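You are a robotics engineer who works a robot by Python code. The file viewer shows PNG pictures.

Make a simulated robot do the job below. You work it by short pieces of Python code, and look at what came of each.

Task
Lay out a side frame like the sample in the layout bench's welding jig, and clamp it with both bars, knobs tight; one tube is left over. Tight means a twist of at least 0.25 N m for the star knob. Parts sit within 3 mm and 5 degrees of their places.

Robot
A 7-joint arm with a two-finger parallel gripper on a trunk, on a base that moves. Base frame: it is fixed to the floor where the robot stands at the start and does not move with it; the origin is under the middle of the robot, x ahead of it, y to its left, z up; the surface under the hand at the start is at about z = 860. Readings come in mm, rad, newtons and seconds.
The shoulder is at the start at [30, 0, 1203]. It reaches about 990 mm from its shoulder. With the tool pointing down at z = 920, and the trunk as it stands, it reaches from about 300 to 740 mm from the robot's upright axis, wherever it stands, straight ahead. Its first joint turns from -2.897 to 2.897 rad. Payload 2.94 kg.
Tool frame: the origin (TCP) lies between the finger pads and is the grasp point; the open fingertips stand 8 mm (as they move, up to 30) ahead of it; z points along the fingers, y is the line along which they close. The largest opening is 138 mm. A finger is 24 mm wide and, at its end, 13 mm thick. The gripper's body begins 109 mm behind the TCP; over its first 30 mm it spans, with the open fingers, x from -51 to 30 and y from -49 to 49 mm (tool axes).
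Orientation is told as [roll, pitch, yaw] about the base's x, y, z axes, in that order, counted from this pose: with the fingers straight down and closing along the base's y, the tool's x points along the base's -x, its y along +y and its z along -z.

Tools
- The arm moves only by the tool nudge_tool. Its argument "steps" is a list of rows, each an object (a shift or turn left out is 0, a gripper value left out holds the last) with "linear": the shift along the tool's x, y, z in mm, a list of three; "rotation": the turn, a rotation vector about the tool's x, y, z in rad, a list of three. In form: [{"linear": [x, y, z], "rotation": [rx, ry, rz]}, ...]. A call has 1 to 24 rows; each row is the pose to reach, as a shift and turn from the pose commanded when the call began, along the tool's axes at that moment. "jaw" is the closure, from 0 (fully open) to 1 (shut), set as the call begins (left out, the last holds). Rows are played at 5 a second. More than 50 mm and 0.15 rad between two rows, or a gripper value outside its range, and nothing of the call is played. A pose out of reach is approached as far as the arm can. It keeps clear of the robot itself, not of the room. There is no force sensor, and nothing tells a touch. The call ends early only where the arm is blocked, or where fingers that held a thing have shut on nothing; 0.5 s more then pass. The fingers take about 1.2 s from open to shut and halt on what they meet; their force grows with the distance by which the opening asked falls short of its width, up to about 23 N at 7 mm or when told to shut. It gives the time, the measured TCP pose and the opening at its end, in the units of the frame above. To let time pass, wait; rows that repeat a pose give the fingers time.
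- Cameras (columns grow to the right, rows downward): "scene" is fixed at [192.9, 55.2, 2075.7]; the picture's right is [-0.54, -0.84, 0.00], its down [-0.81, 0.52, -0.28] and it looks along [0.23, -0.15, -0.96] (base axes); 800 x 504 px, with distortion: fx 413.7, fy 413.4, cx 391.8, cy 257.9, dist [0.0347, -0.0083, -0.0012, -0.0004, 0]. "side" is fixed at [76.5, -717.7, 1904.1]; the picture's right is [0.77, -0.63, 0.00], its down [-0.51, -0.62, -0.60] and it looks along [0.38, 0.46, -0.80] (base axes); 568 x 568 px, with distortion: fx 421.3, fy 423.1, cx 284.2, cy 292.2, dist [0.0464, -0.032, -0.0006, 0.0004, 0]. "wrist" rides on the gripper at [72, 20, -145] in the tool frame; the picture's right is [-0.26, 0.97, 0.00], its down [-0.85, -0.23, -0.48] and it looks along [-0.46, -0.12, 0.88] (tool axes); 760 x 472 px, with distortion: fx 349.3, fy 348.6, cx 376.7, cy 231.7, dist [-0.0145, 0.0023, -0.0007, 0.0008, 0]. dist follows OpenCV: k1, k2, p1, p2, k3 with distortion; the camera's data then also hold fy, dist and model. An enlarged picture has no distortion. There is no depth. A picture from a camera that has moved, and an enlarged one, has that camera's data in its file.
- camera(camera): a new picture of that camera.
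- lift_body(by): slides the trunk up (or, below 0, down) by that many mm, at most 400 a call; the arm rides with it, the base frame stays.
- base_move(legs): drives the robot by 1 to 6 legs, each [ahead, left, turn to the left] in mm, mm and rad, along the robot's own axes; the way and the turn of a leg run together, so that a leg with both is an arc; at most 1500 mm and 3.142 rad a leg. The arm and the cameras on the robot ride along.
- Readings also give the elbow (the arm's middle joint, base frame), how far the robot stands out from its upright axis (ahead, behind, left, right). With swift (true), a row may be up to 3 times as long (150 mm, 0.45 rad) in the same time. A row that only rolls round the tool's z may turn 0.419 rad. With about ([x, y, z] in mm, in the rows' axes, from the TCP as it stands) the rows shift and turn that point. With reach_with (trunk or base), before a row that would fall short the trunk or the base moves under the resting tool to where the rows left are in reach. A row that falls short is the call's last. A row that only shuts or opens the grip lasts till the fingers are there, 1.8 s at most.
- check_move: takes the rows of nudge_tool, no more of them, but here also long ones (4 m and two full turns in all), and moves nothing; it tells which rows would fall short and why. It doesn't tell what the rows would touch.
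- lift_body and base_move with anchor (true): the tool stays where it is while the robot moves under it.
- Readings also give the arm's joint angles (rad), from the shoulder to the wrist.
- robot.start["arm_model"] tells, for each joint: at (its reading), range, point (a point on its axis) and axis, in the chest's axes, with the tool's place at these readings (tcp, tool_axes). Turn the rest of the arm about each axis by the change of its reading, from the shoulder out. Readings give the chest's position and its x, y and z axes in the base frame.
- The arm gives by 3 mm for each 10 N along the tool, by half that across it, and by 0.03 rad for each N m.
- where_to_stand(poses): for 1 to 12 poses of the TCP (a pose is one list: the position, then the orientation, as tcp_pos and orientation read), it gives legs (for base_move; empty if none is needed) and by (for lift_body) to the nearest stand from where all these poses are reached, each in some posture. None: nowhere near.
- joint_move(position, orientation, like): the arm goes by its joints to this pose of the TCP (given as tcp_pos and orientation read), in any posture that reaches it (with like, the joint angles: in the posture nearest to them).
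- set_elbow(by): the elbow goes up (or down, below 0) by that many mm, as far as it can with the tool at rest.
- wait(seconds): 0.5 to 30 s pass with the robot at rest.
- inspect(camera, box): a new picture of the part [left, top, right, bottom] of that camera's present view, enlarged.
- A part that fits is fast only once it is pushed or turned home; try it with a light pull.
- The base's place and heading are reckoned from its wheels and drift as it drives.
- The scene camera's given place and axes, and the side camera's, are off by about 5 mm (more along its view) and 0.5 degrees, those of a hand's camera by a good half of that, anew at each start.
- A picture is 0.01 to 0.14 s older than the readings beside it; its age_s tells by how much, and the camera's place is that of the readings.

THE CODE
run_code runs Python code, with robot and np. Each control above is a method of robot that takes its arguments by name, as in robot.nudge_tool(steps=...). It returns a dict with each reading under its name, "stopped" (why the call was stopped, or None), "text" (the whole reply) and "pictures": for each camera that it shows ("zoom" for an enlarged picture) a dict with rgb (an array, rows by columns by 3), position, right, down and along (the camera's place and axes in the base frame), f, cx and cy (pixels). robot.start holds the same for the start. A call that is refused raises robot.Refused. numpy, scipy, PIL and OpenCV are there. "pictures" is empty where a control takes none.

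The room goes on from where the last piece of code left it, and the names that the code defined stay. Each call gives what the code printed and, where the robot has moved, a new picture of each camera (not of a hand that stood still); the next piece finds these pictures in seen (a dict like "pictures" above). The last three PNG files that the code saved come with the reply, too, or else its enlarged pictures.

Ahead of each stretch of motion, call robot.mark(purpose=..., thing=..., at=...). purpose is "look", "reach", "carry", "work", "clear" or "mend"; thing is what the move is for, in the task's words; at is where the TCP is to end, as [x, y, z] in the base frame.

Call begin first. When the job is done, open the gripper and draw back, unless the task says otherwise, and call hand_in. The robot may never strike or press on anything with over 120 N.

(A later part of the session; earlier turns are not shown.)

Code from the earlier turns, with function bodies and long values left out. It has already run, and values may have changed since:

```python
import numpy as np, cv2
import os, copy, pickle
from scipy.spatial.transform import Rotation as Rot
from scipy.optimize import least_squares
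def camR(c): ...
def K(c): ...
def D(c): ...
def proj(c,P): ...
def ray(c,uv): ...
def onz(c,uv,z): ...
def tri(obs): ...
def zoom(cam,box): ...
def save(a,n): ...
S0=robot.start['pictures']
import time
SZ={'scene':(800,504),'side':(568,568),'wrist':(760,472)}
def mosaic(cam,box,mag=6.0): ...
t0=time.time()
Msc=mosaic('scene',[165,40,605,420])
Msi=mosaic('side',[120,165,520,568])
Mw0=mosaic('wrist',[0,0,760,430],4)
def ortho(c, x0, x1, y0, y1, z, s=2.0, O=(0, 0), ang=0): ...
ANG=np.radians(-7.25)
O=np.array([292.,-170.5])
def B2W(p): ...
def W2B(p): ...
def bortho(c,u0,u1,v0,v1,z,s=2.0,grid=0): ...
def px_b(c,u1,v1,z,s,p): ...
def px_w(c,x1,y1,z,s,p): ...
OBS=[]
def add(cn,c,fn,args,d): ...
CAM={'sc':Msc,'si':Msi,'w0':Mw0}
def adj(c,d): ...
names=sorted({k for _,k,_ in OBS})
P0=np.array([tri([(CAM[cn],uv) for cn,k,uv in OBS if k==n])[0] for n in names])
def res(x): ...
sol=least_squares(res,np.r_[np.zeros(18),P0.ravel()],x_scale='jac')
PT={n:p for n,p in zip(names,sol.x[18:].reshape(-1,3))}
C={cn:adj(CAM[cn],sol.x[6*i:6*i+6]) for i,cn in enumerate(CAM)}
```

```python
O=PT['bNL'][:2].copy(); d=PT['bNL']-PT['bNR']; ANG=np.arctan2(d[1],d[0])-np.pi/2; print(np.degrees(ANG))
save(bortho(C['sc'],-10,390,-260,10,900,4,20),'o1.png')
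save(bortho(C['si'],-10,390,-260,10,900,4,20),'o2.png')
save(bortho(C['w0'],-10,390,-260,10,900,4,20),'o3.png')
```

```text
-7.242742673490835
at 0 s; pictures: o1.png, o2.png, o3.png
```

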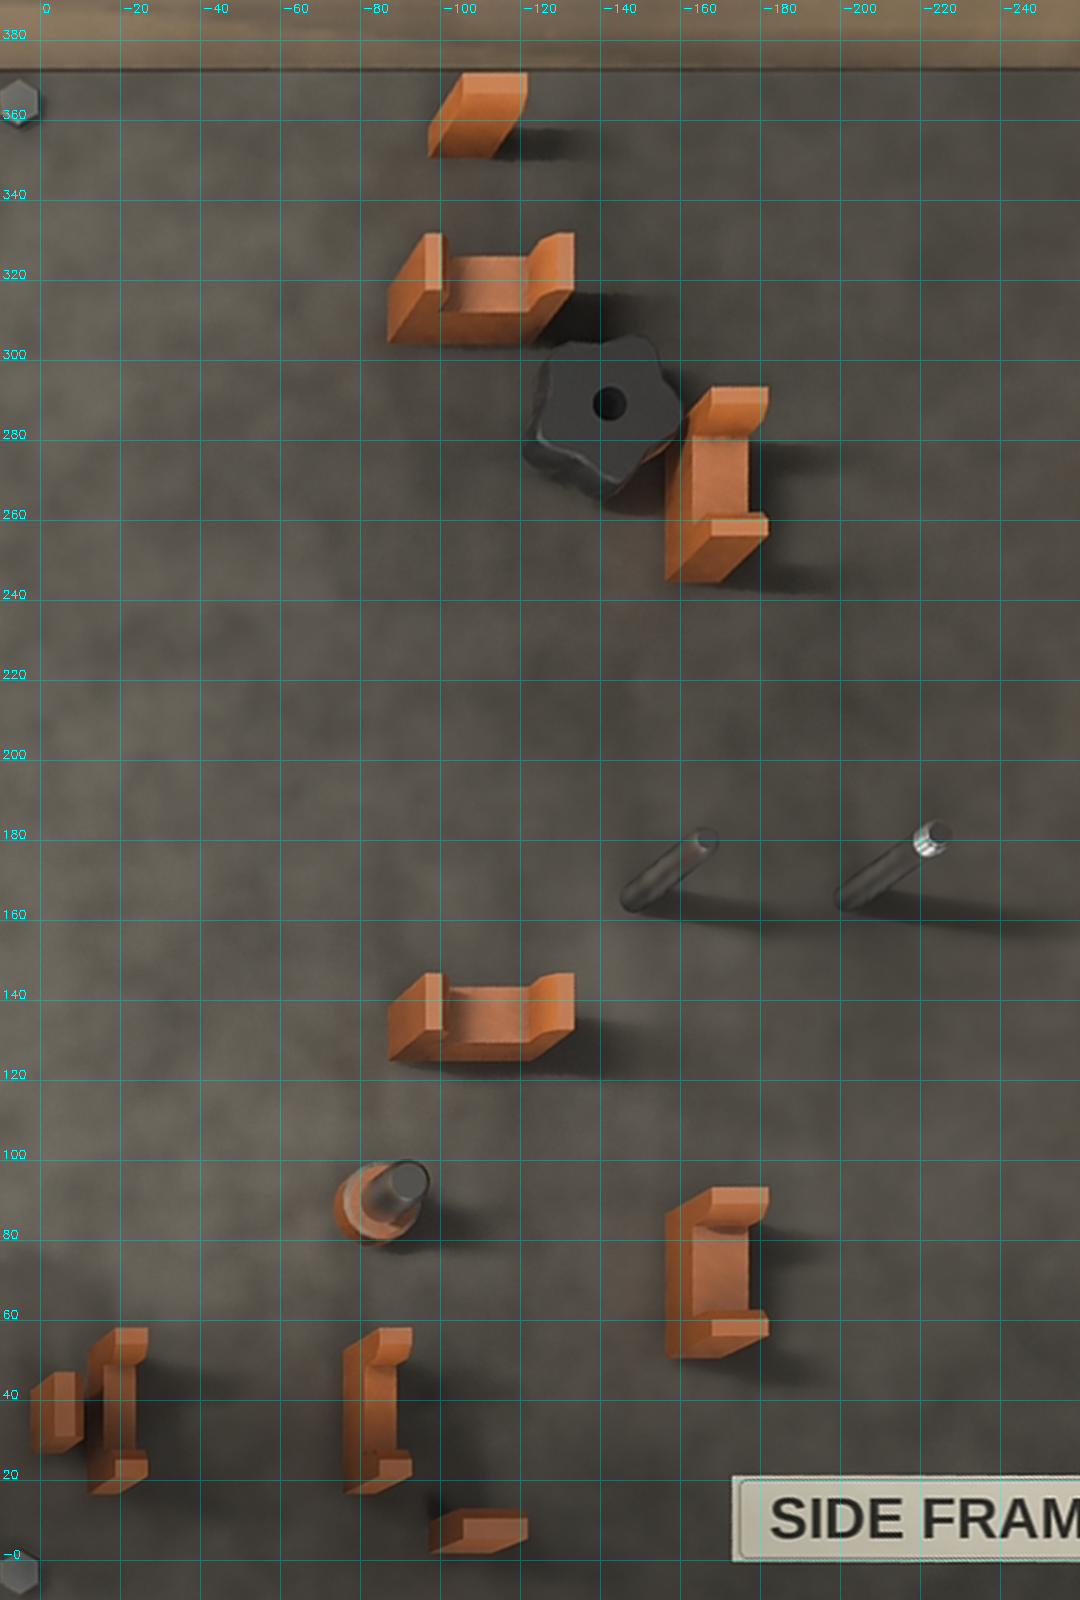

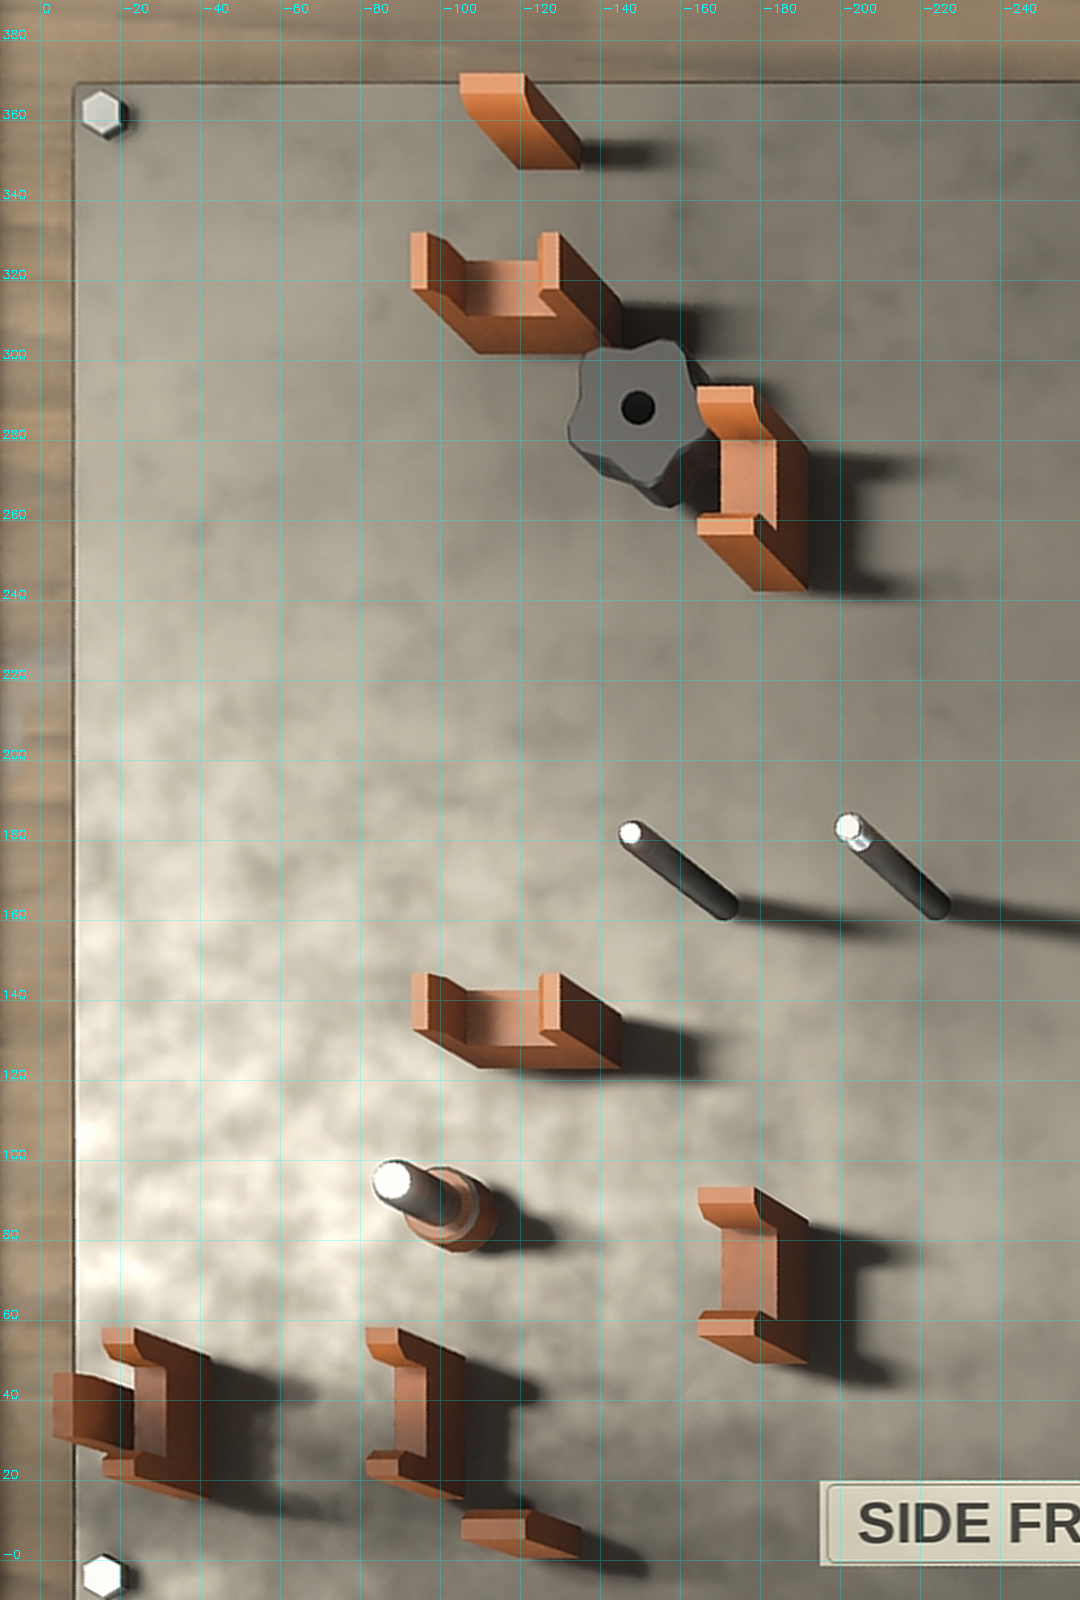

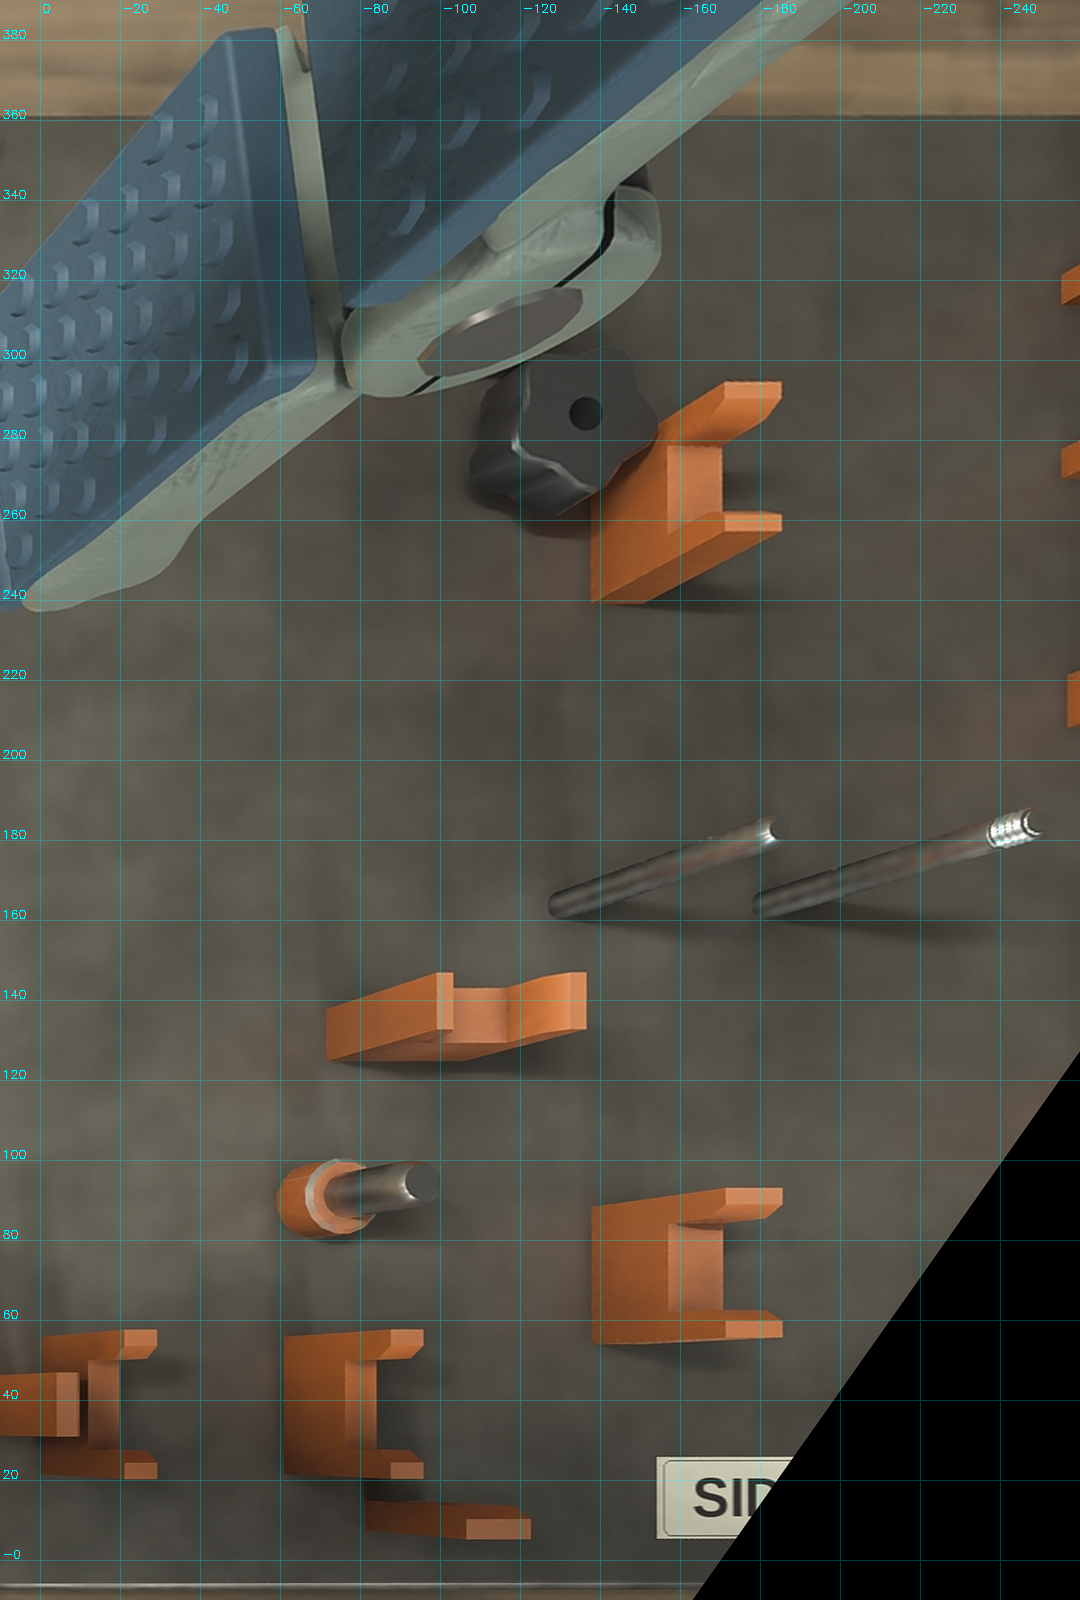

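```python
save(bortho(C['sc'],-10,390,-530,-270,900,4,20),'o1.png')
save(bortho(C['si'],-10,390,-530,-270,900,4,20),'o2.png')
```

```text
at 0 s; pictures: o1.png, o2.png
```

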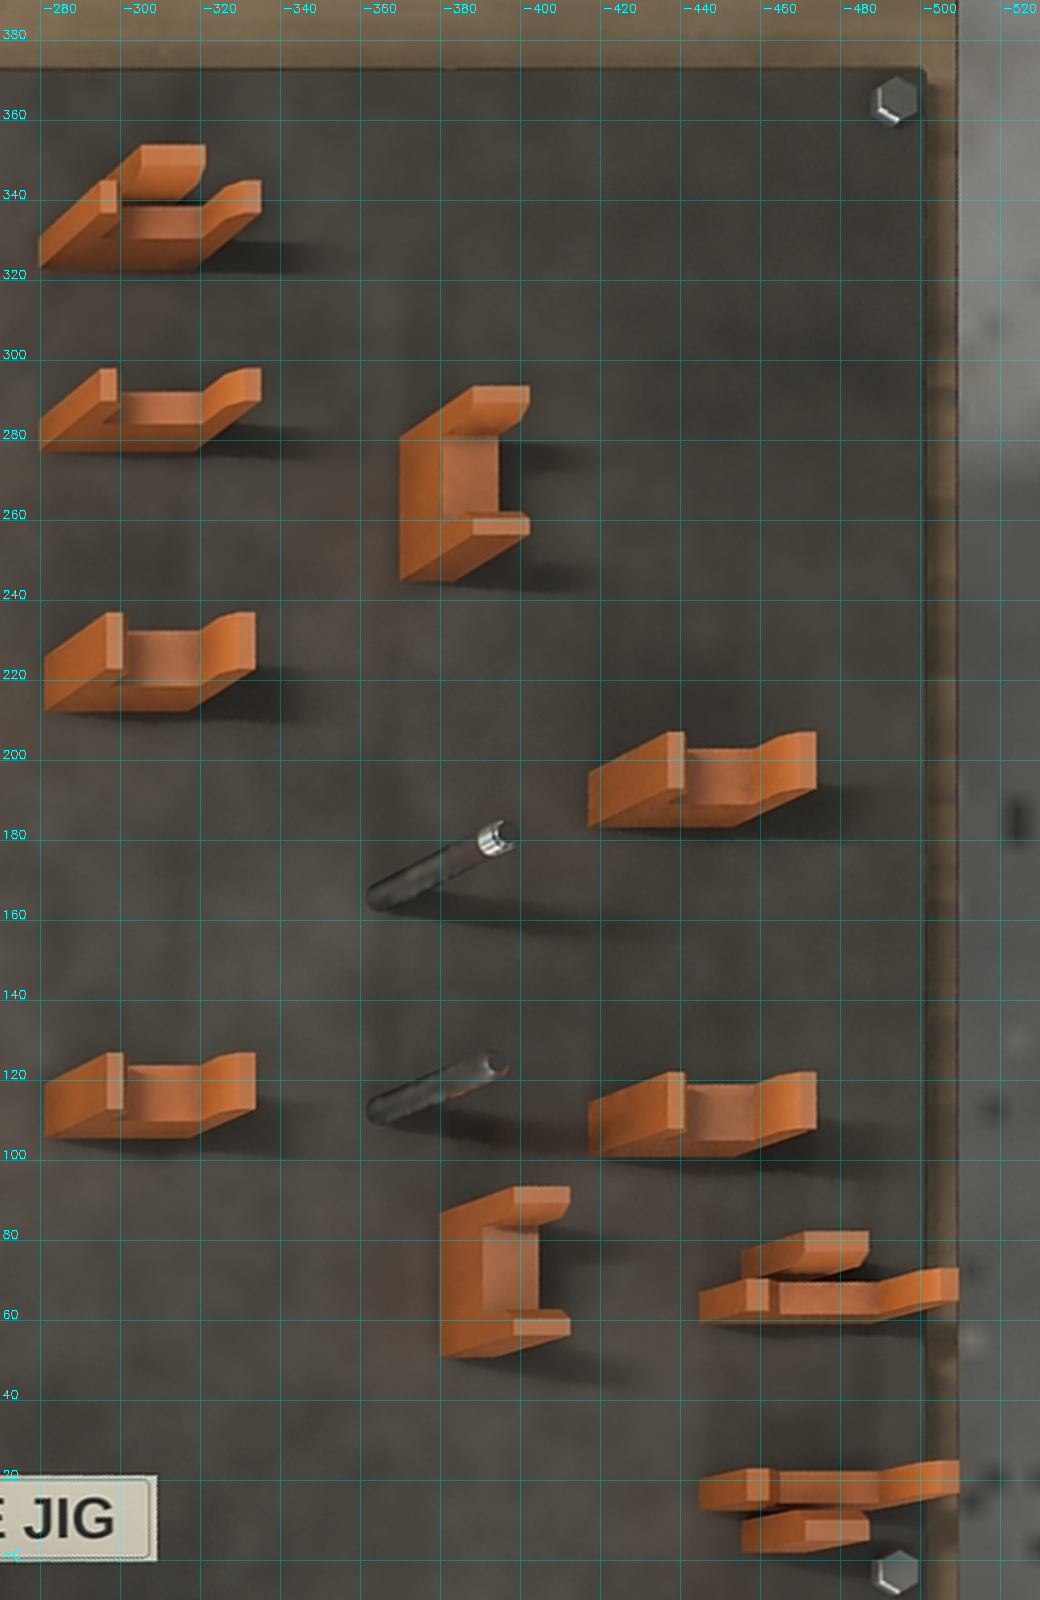

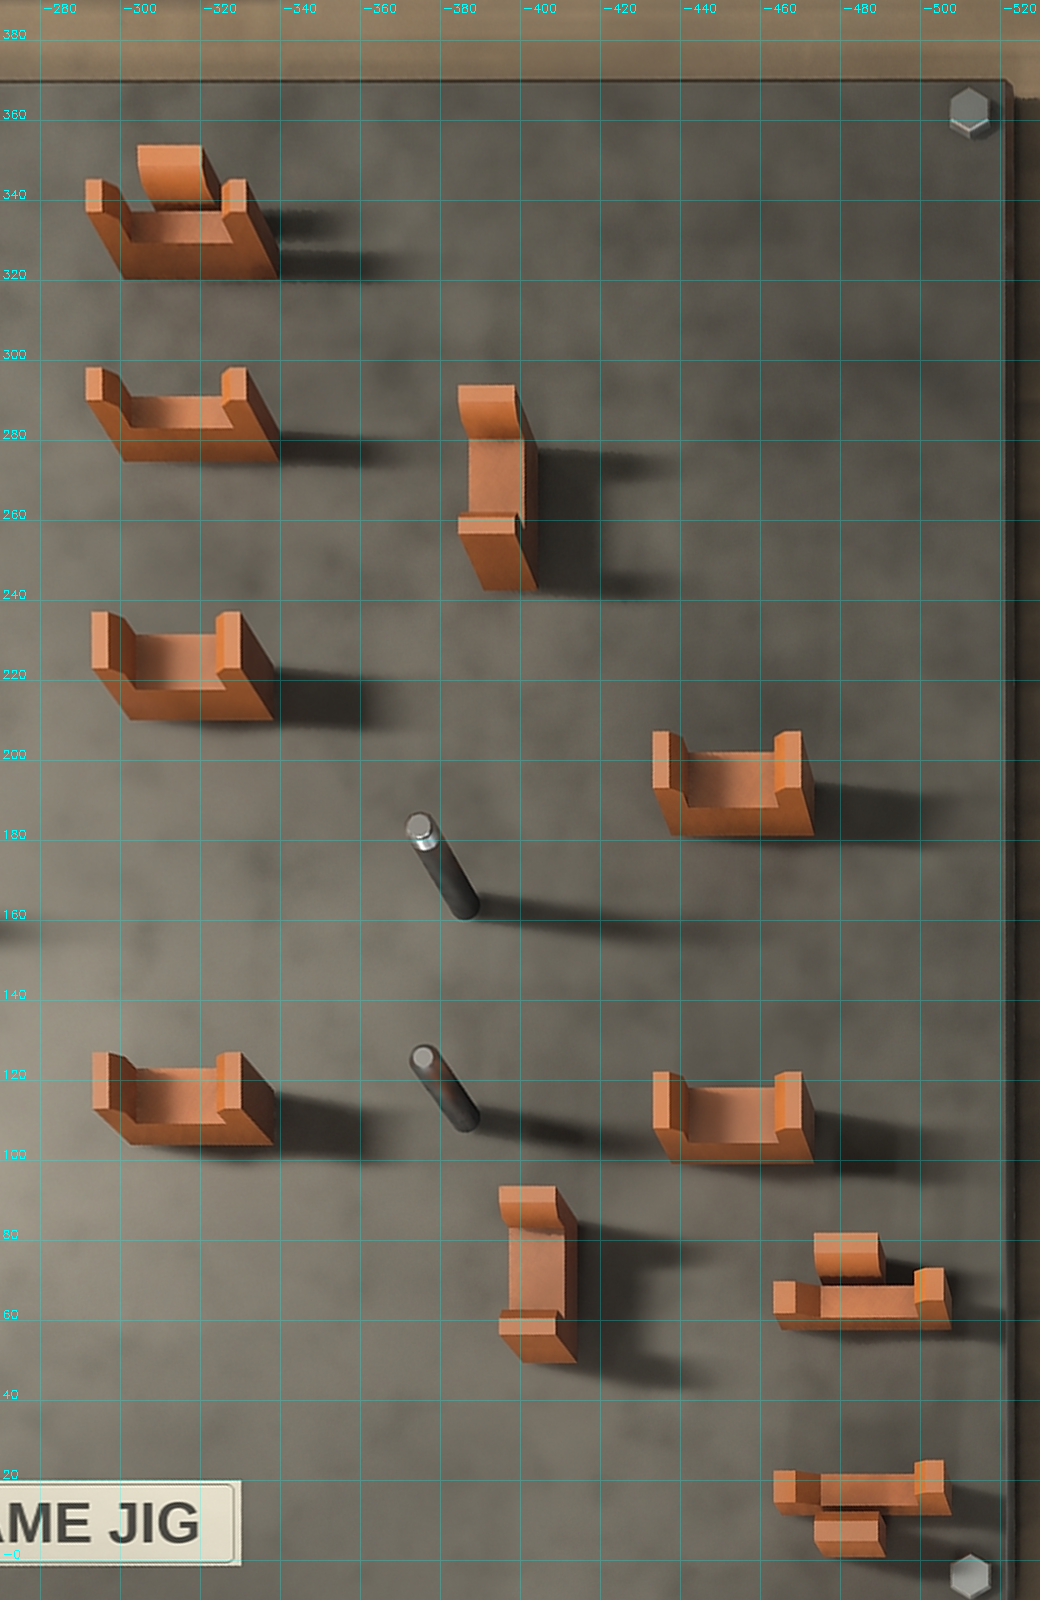

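```python
save(bortho(C['sc'],-10,500,90,600,892,3,20),'o1.png')
save(bortho(C['si'],-10,500,90,600,892,3,20),'o2.png')
save(bortho(C['w0'],-10,500,90,600,892,3,20),'o3.png')
```

```text
at 0 s; pictures: o1.png, o2.png, o3.png
```

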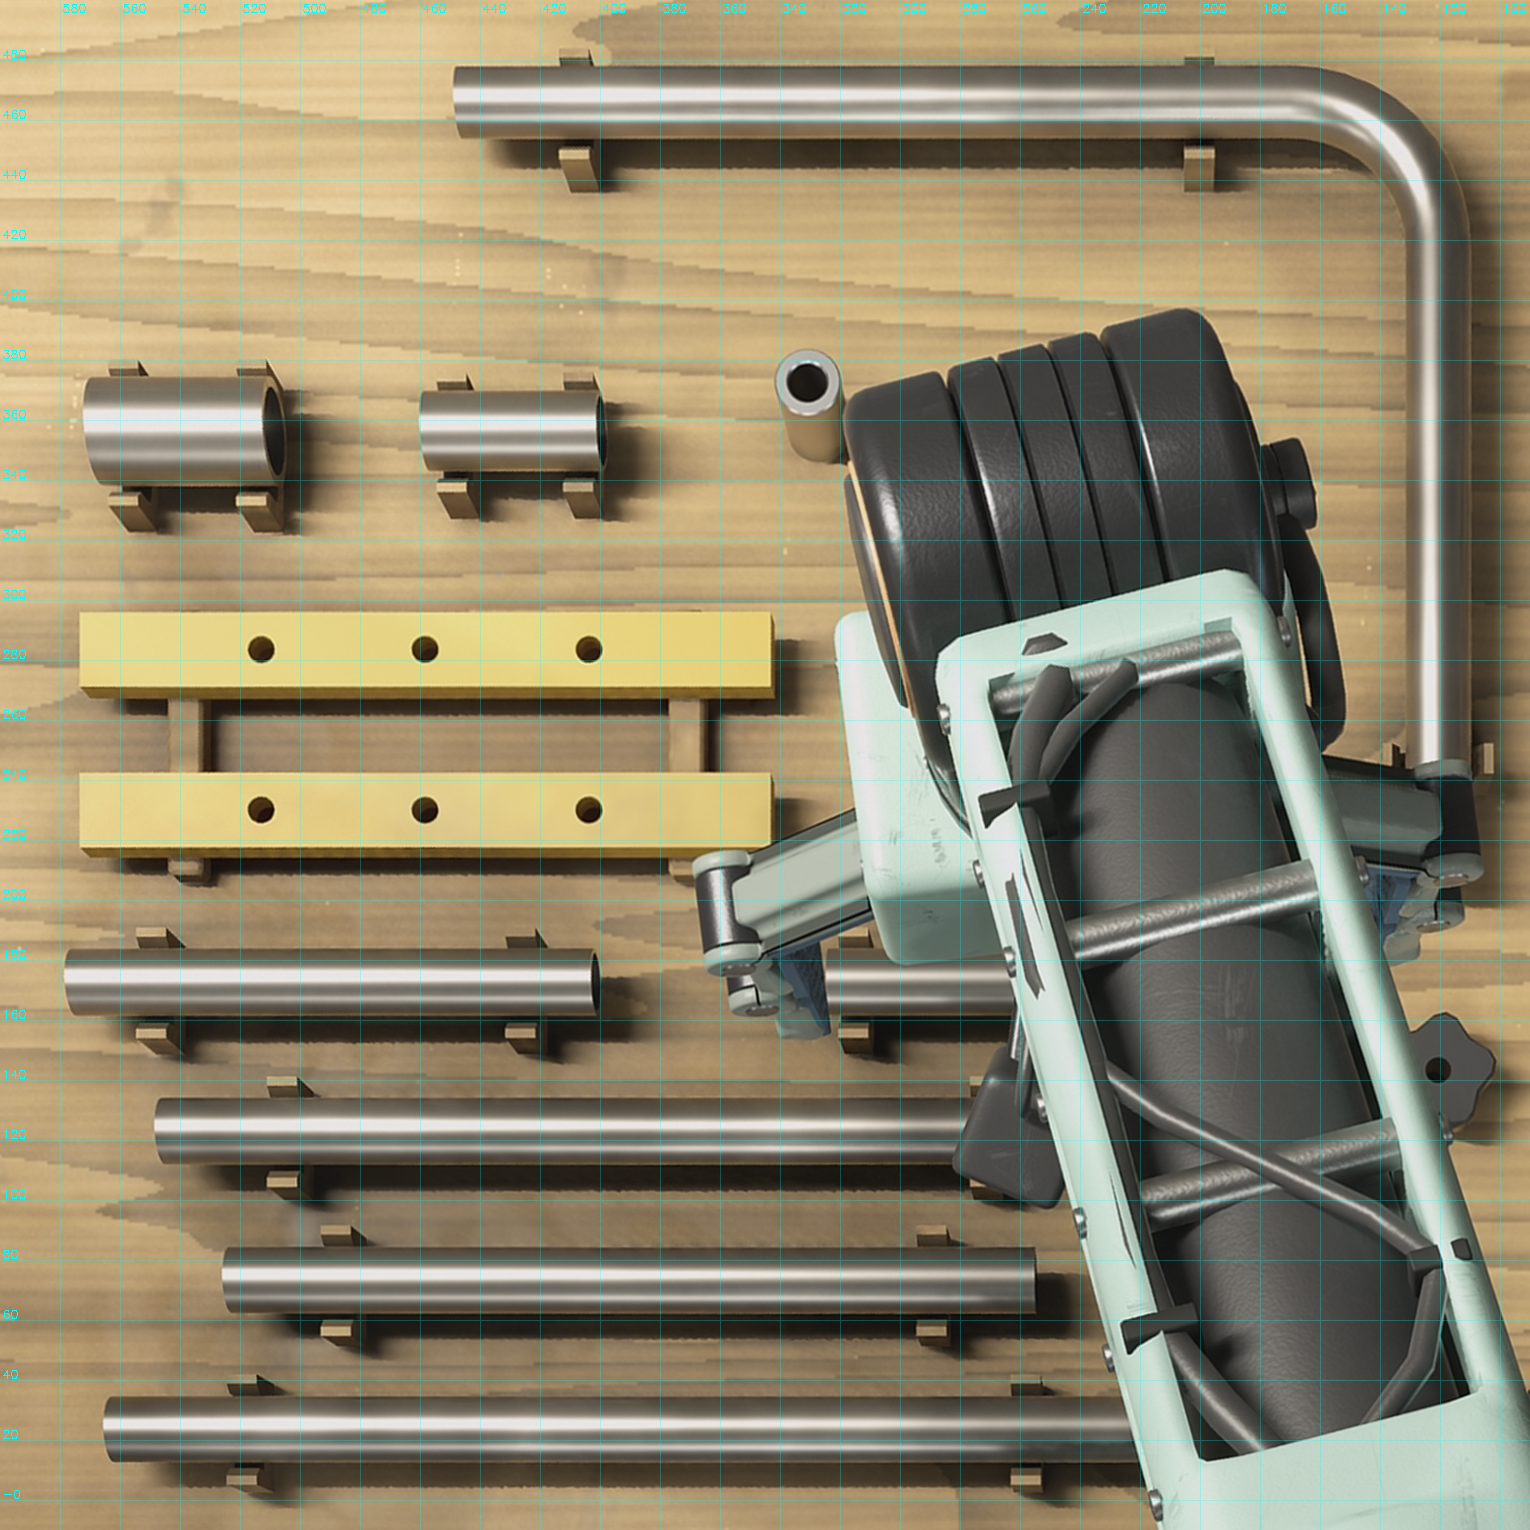

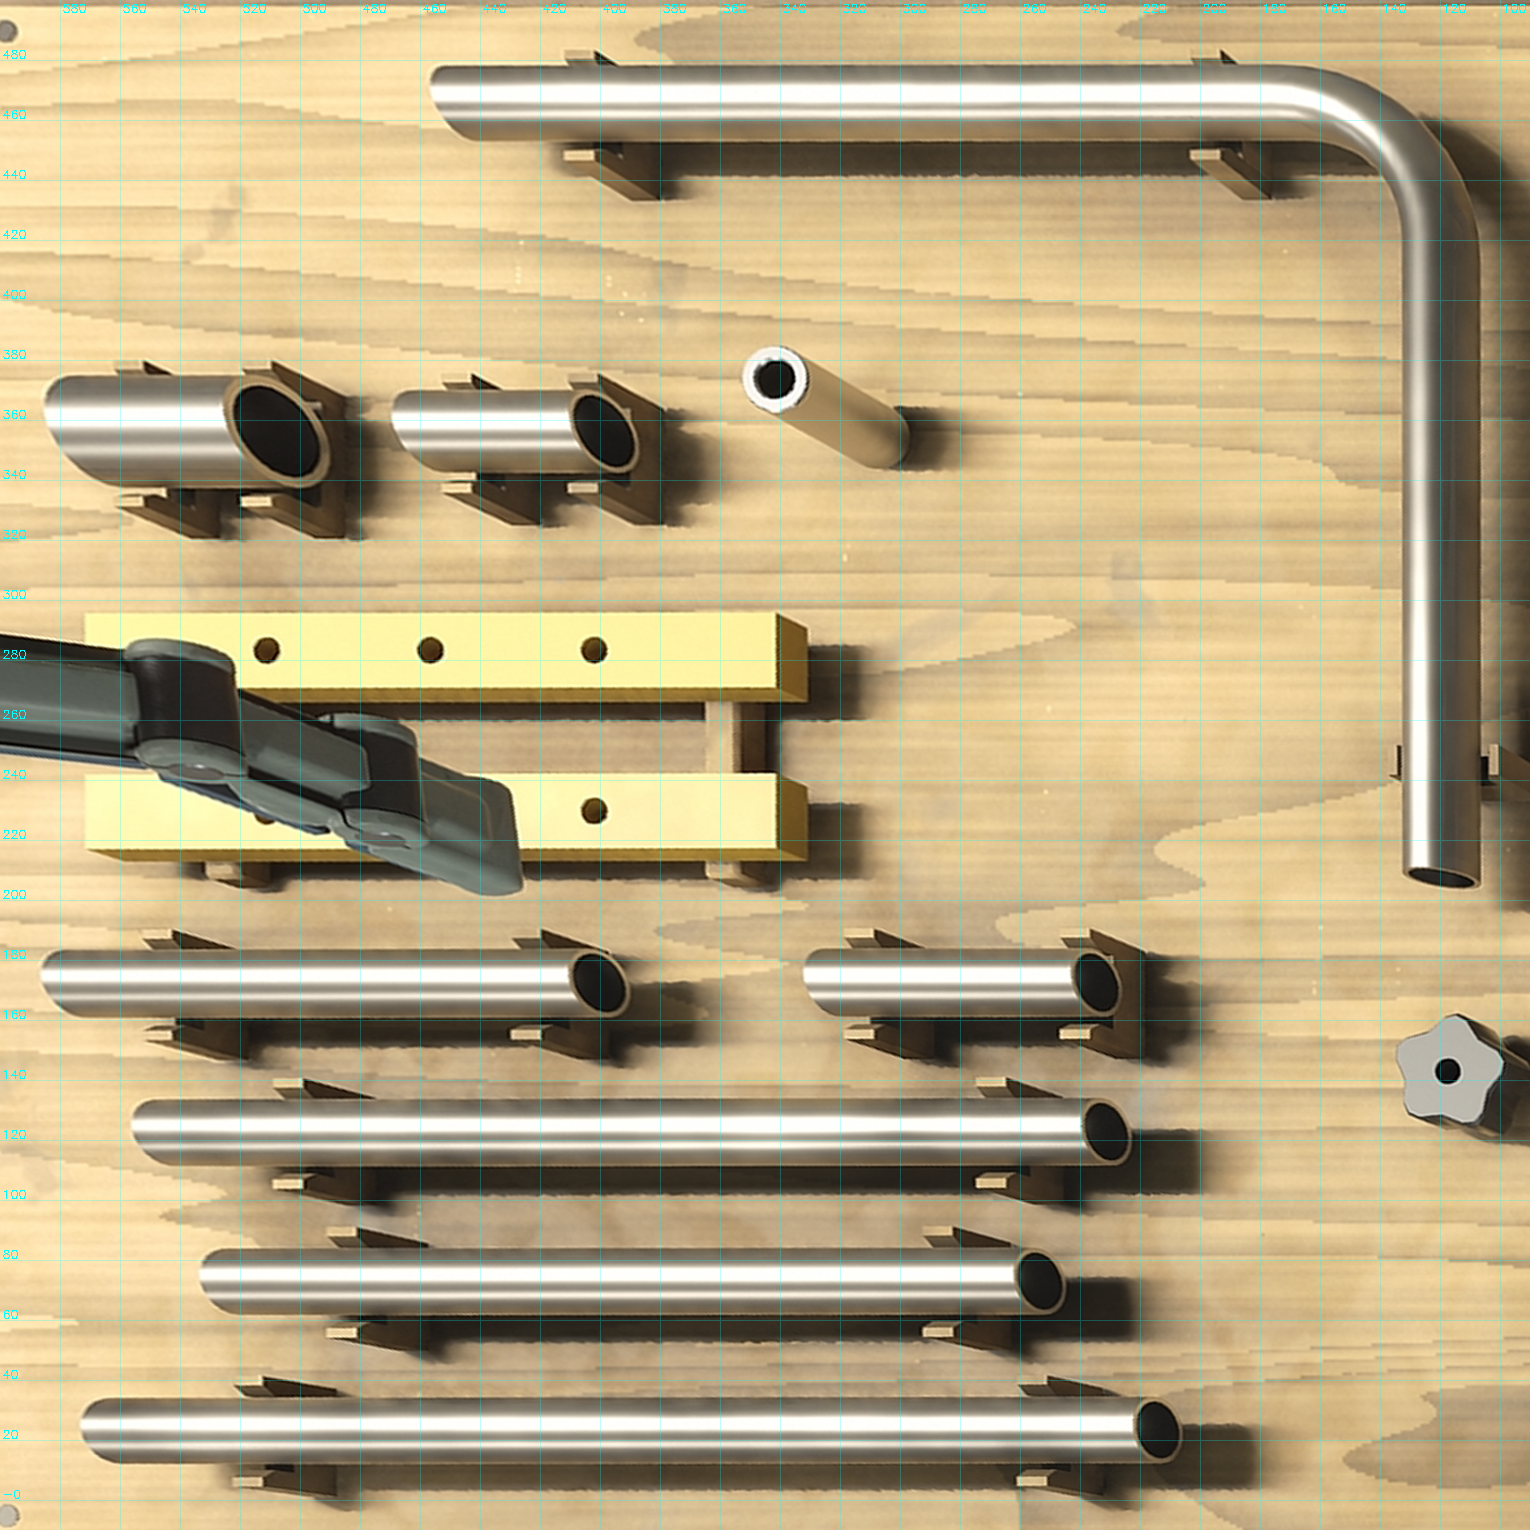

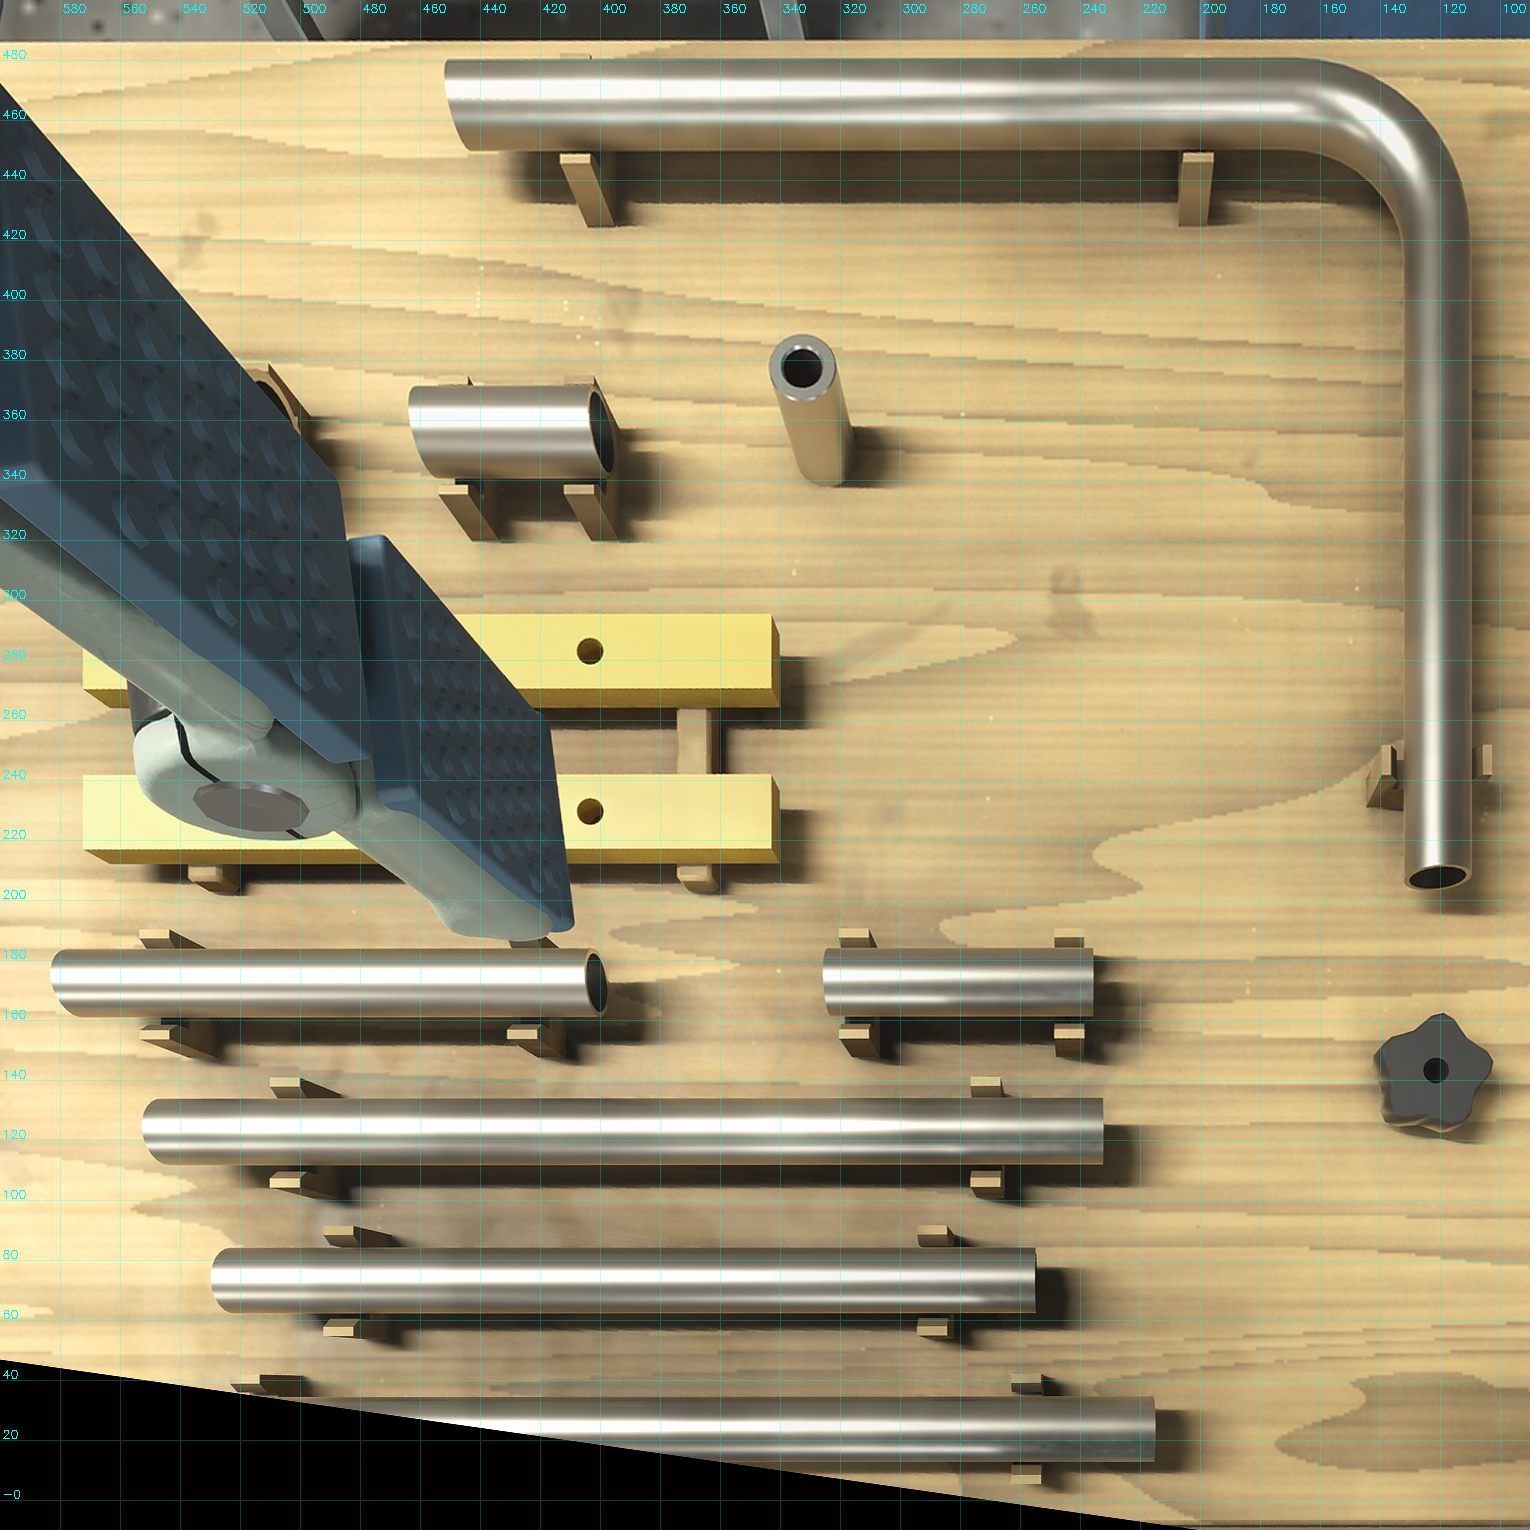

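```python
def pose(u,v,z,yawb): return [float(a) for a in B2W([u,v,z])]+[0,0,float(ANG+np.radians(yawb))]
PS=[pose(356,539,910,90),pose(356,539,990,90),pose(466,220,910,90),pose(466,220,1000,90),pose(315,-313,915,0),pose(274,-354,915,90),pose(274,-354,1000,90),pose(44,-482,915,0),pose(39,-57,915,90),pose(23,389,910,90),pose(174,-381,950,0),pose(93,-91,925,90)]
r=robot.where_to_stand(poses=PS); print(r['text'])
# robot body outline
sc,si=S0['scene'],S0['side']
print('foot',onz(si,(197,472),30),onz(si,(160,500),30),onz(sc,(385,400),30))
a=zoom('side',[0,250,260,520]); b=zoom('scene',[330,330,590,504])
```

```text
legs: [[300.0, -75.0, 0.0]]
by: -300.0
foot [  88.66 -126.42   30.  ] [ -82.47 -121.73   30.  ] [121.53 138.36  30.  ]
at 0 s; pictures: scene, wrist, side, 089_zoom.png, 090_zoom.png
```

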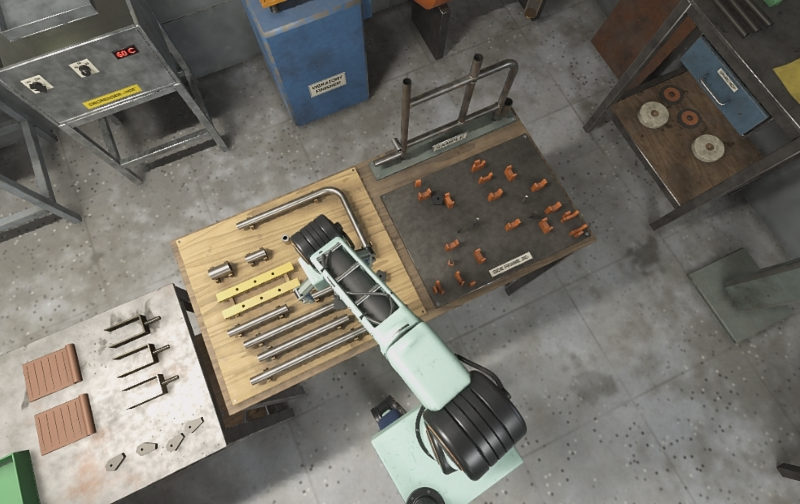

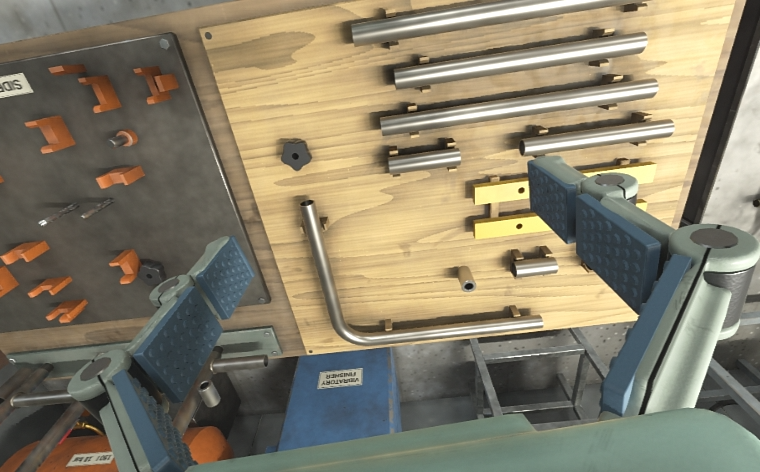

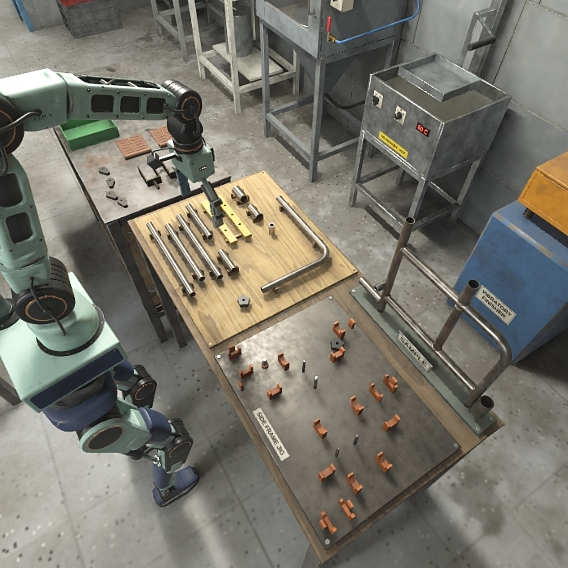

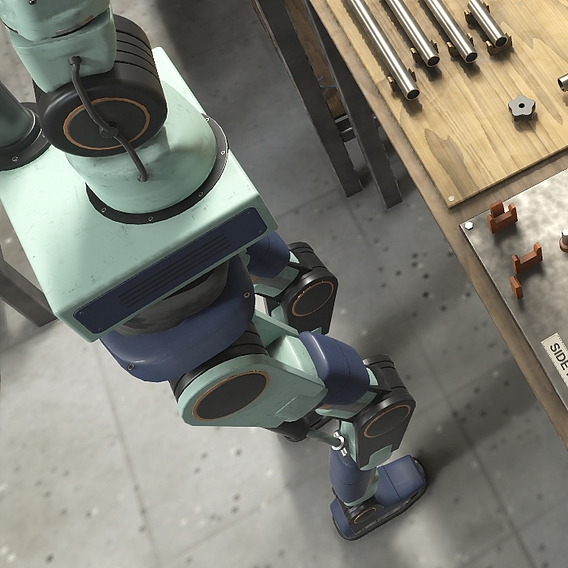

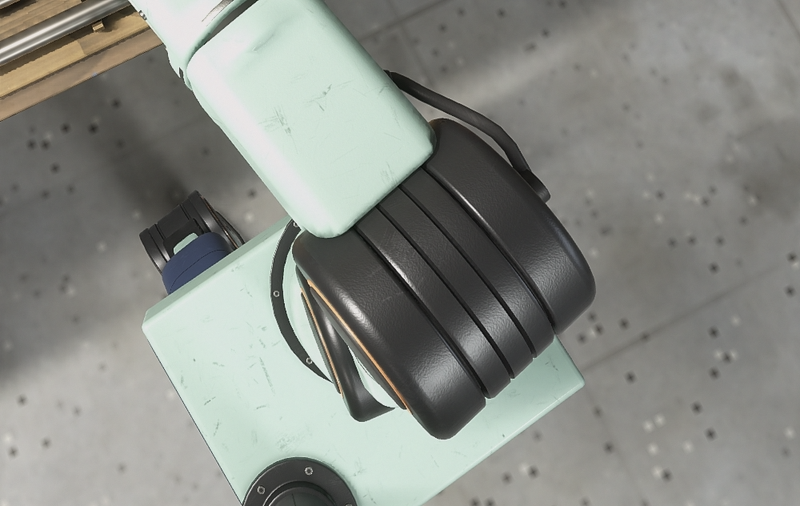

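```python
R0=np.diag([-1.,1,-1])
def ori2R(o): return Rot.from_euler('xyz',o).as_matrix()@R0
def R2ori(R): return Rot.from_matrix(R@R0.T).as_euler('xyz')
CMD={'p':np.array([429.6,37.9,1176.4]),'R':ori2R([0,0,0])}
def row(p,R): return {'linear':[float(a) for a in CMD['R'].T@(np.array(p)-CMD['p'])],'rotation':[float(a) for a in Rot.from_matrix(CMD['R'].T@R).as_rotvec()]}
for sh in [(60,-30),(90,-20)]:
    print('shift',sh)
    for P in PS:
        p=np.array(P[:3])-[sh[0],sh[1],0]
        r=robot.check_move(steps=[row(p,ori2R(P[3:]))]); print(np.round(p),round(np.hypot(p[0]-30,p[1])),r['text'][:300].replace('\n',' | '))
```

```text
shift (60, -30)
[653. 343. 910.] 711 every row is in reach
[653. 343. 990.] 711 every row is in reach
[722.  13. 910.] 692 every row is in reach
[ 722.   13. 1000.] 692 every row is in reach
[ 505. -497.  915.] 687 every row is in reach
[ 459. -532.  915.] 684 every row is in reach
[ 459. -532. 1000.] 684 every row is in reach
[ 215. -630.  915.] 657 every row is in reach
[ 263. -208.  915.] 313 every row is in reach
[304. 236. 910.] 362 every row is in reach
[ 356. -547.  950.] 637 every row is in reach
[ 313. -249.  925.] 376 every row is in reach
shift (90, -20)
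[623. 333. 910.] 680 every row is in reach
[623. 333. 990.] 680 every row is in reach
[692.   3. 910.] 662 every row is in reach
[ 692.    3. 1000.] 662 every row is in reach
[ 475. -507.  915.] 674 every row is in reach
[ 429. -542.  915.] 673 every row is in reach
[ 429. -542. 1000.] 673 every row is in reach
[ 185. -640.  915.] 659 every row is in reach
[ 233. -218.  915.] 298 every row is in reach
[274. 226. 910.] 332 every row is in reach
[ 326. -557.  950.] 631 every row is in reach
[ 283. -259.  925.] 362 every row is in reach
at 0 s; pictures: scene, wrist, side
```

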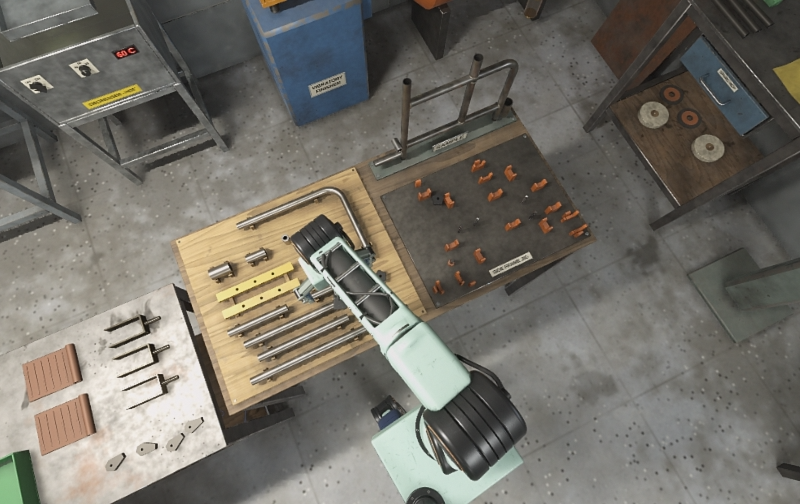

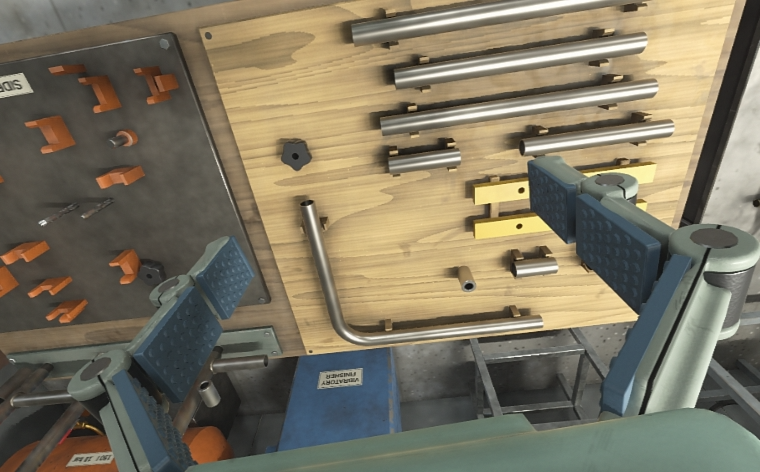

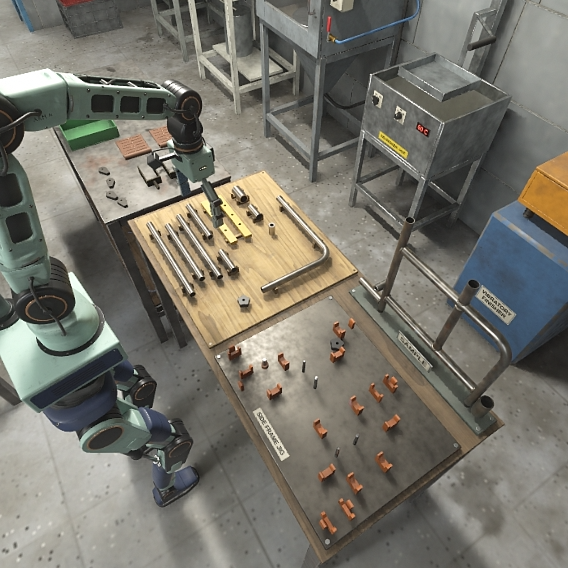

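```python
LOG=[]
def yawR(yb): return ori2R([0,0,ANG+np.radians(yb)])
def report(r,show=True):
    p=np.array(r['tcp_pos']); R=ori2R(r['orientation'])
    e=p-CMD['p']; er=Rot.from_matrix(R@CMD['R'].T).as_rotvec()
    LOG.append(dict(r={k:v for k,v in r.items() if k!='pictures'},cmd=copy.deepcopy(CMD),w={k:v for k,v in r.get('pictures',{}).get('wrist',{}).items() if k!='rgb'}))
    global LAST; LAST=r
    if show: print('t',r['time'],'stop',r['stopped'],'bench',W2B(p),'yaw %.1f'%np.degrees(r['orientation'][2]-ANG),'err',e,'mrad',er*1e3,'open',r['opening'],'\n   q',r['joint angles'],'chest',r['chest position'])
def jaw_of(mm): return float(np.clip(1-mm/138.,0,1))
def play(poses,jaw=None):
    out=None
    for i in range(0,len(poses),24):
        ch=poses[i:i+24]
        kw={} if (jaw is None or i>0) else {'jaw':jaw}
        out=robot.nudge_tool(steps=[row(p,R) for p,R in ch],**kw)
        CMD['p'],CMD['R']=np.array(ch[-1][0],float),ch[-1][1]
        report(out)
        if out['stopped']: print(out['text']); break
    return out
def cmd_yaw(): 
    return (np.degrees(R2ori(CMD['R'])[2]-ANG)+180)%360-180
def plan(wps,vmax=46,blend=40,v_end=12,v_start=18,wmax=0.14,acc=16):
    """wps: bench (u,v,z,yaw deg); rounded corners, eased ends"""
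    y0=cmd_yaw(); y0+=360*np.round((wps[0][3]-y0)/360)
    Q=[np.r_[W2B(CMD['p']),y0]]+[np.array(w,float) for w in wps]
    pts=[Q[0]]
    for i in range(1,len(Q)-1):
        a,b,c=Q[i-1],Q[i],Q[i+1]; la=np.linalg.norm((b-a)[:3]); lc=np.linalg.norm((c-b)[:3])
        bl=blend[i-1] if np.ndim(blend) else blend
        p0=b+(a-b)*min(bl/max(la,1e-6),0.5); p2=b+(c-b)*min(bl/max(lc,1e-6),0.5)
        pts+=list(np.linspace(pts[-1],p0,60)[1:])
        pts+=[(1-t)**2*p0+2*t*(1-t)*b+t*t*p2 for t in np.linspace(0,1,40)[1:]]
    pts+=list(np.linspace(pts[-1],Q[-1],100)[1:]); pts=np.array(pts)
    dl=np.linalg.norm(np.diff(pts[:,:3],axis=0),axis=1); dy=np.abs(np.radians(np.diff(pts[:,3])))
    s=np.cumsum(dl)-dl/2; L=dl.sum()
    v=np.minimum(vmax,np.minimum(np.sqrt(v_start**2+2*acc*s),np.sqrt(v_end**2+2*acc*np.maximum(L-s,0))))
    T=np.r_[0,np.cumsum(np.maximum(dl/v,dy/wmax)+1e-9)]; n=max(1,int(np.ceil(T[-1])))
    ts=np.linspace(0,T[-1],n+1)[1:]
    q=np.stack([np.interp(ts,T,pts[:,k]) for k in range(4)],1)
    return [(B2W(a[:3]),yawR(a[3])) for a in q]
def go(wps,opening=None,**kw):
    return play(plan(wps,**kw),None if opening is None else jaw_of(opening))
def mark(purpose,thing,b): robot.mark(purpose=purpose,thing=thing,at=[float(a) for a in B2W(b[:3])])
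k2=W2B(PT['k2'])
mark('reach','star knob lying in the jig',[k2[0],k2[1],900])
r=robot.base_move(legs=[[85,-18,0]]); print(r['text'])
CMD['p']=np.array(r['tcp_pos'],float); CMD['R']=ori2R(r['orientation']); report(r)
```

```text
time: 1.3
tcp_pos: [514.1, 19.6, 1175.8]
orientation: [0.001, 0.0, 0.002]
opening: 138.1
joint angles: [0.201, 0.099, 0.314, 1.888, -0.033, 1.157, 0.126]
elbow: [182.9, -20.5, 1556.3]
trunk travel left (down, up): [-423.0, 31.0]
robot x, y, heading: [81.7, -20.5, 0.006]
stands out: [482.0, 283.0, 283.0, 283.0]
chest position: [82.7, -18.7, 1203.7]
chest axes: [[1.0, 0.0018, -0.0004], [-0.0018, 1.0, 0.0], [0.0004, 0.0, 1.0]]
t 1.3 stop None bench [ 195.82  222.79 1175.8 ] yaw 7.4 err [0. 0. 0.] mrad [0. 0. 0.] open 138.1 
   q [0.201, 0.099, 0.314, 1.888, -0.033, 1.157, 0.126] chest [82.7, -18.7, 1203.7]
at 1 s; pictures: scene, wrist, side
```

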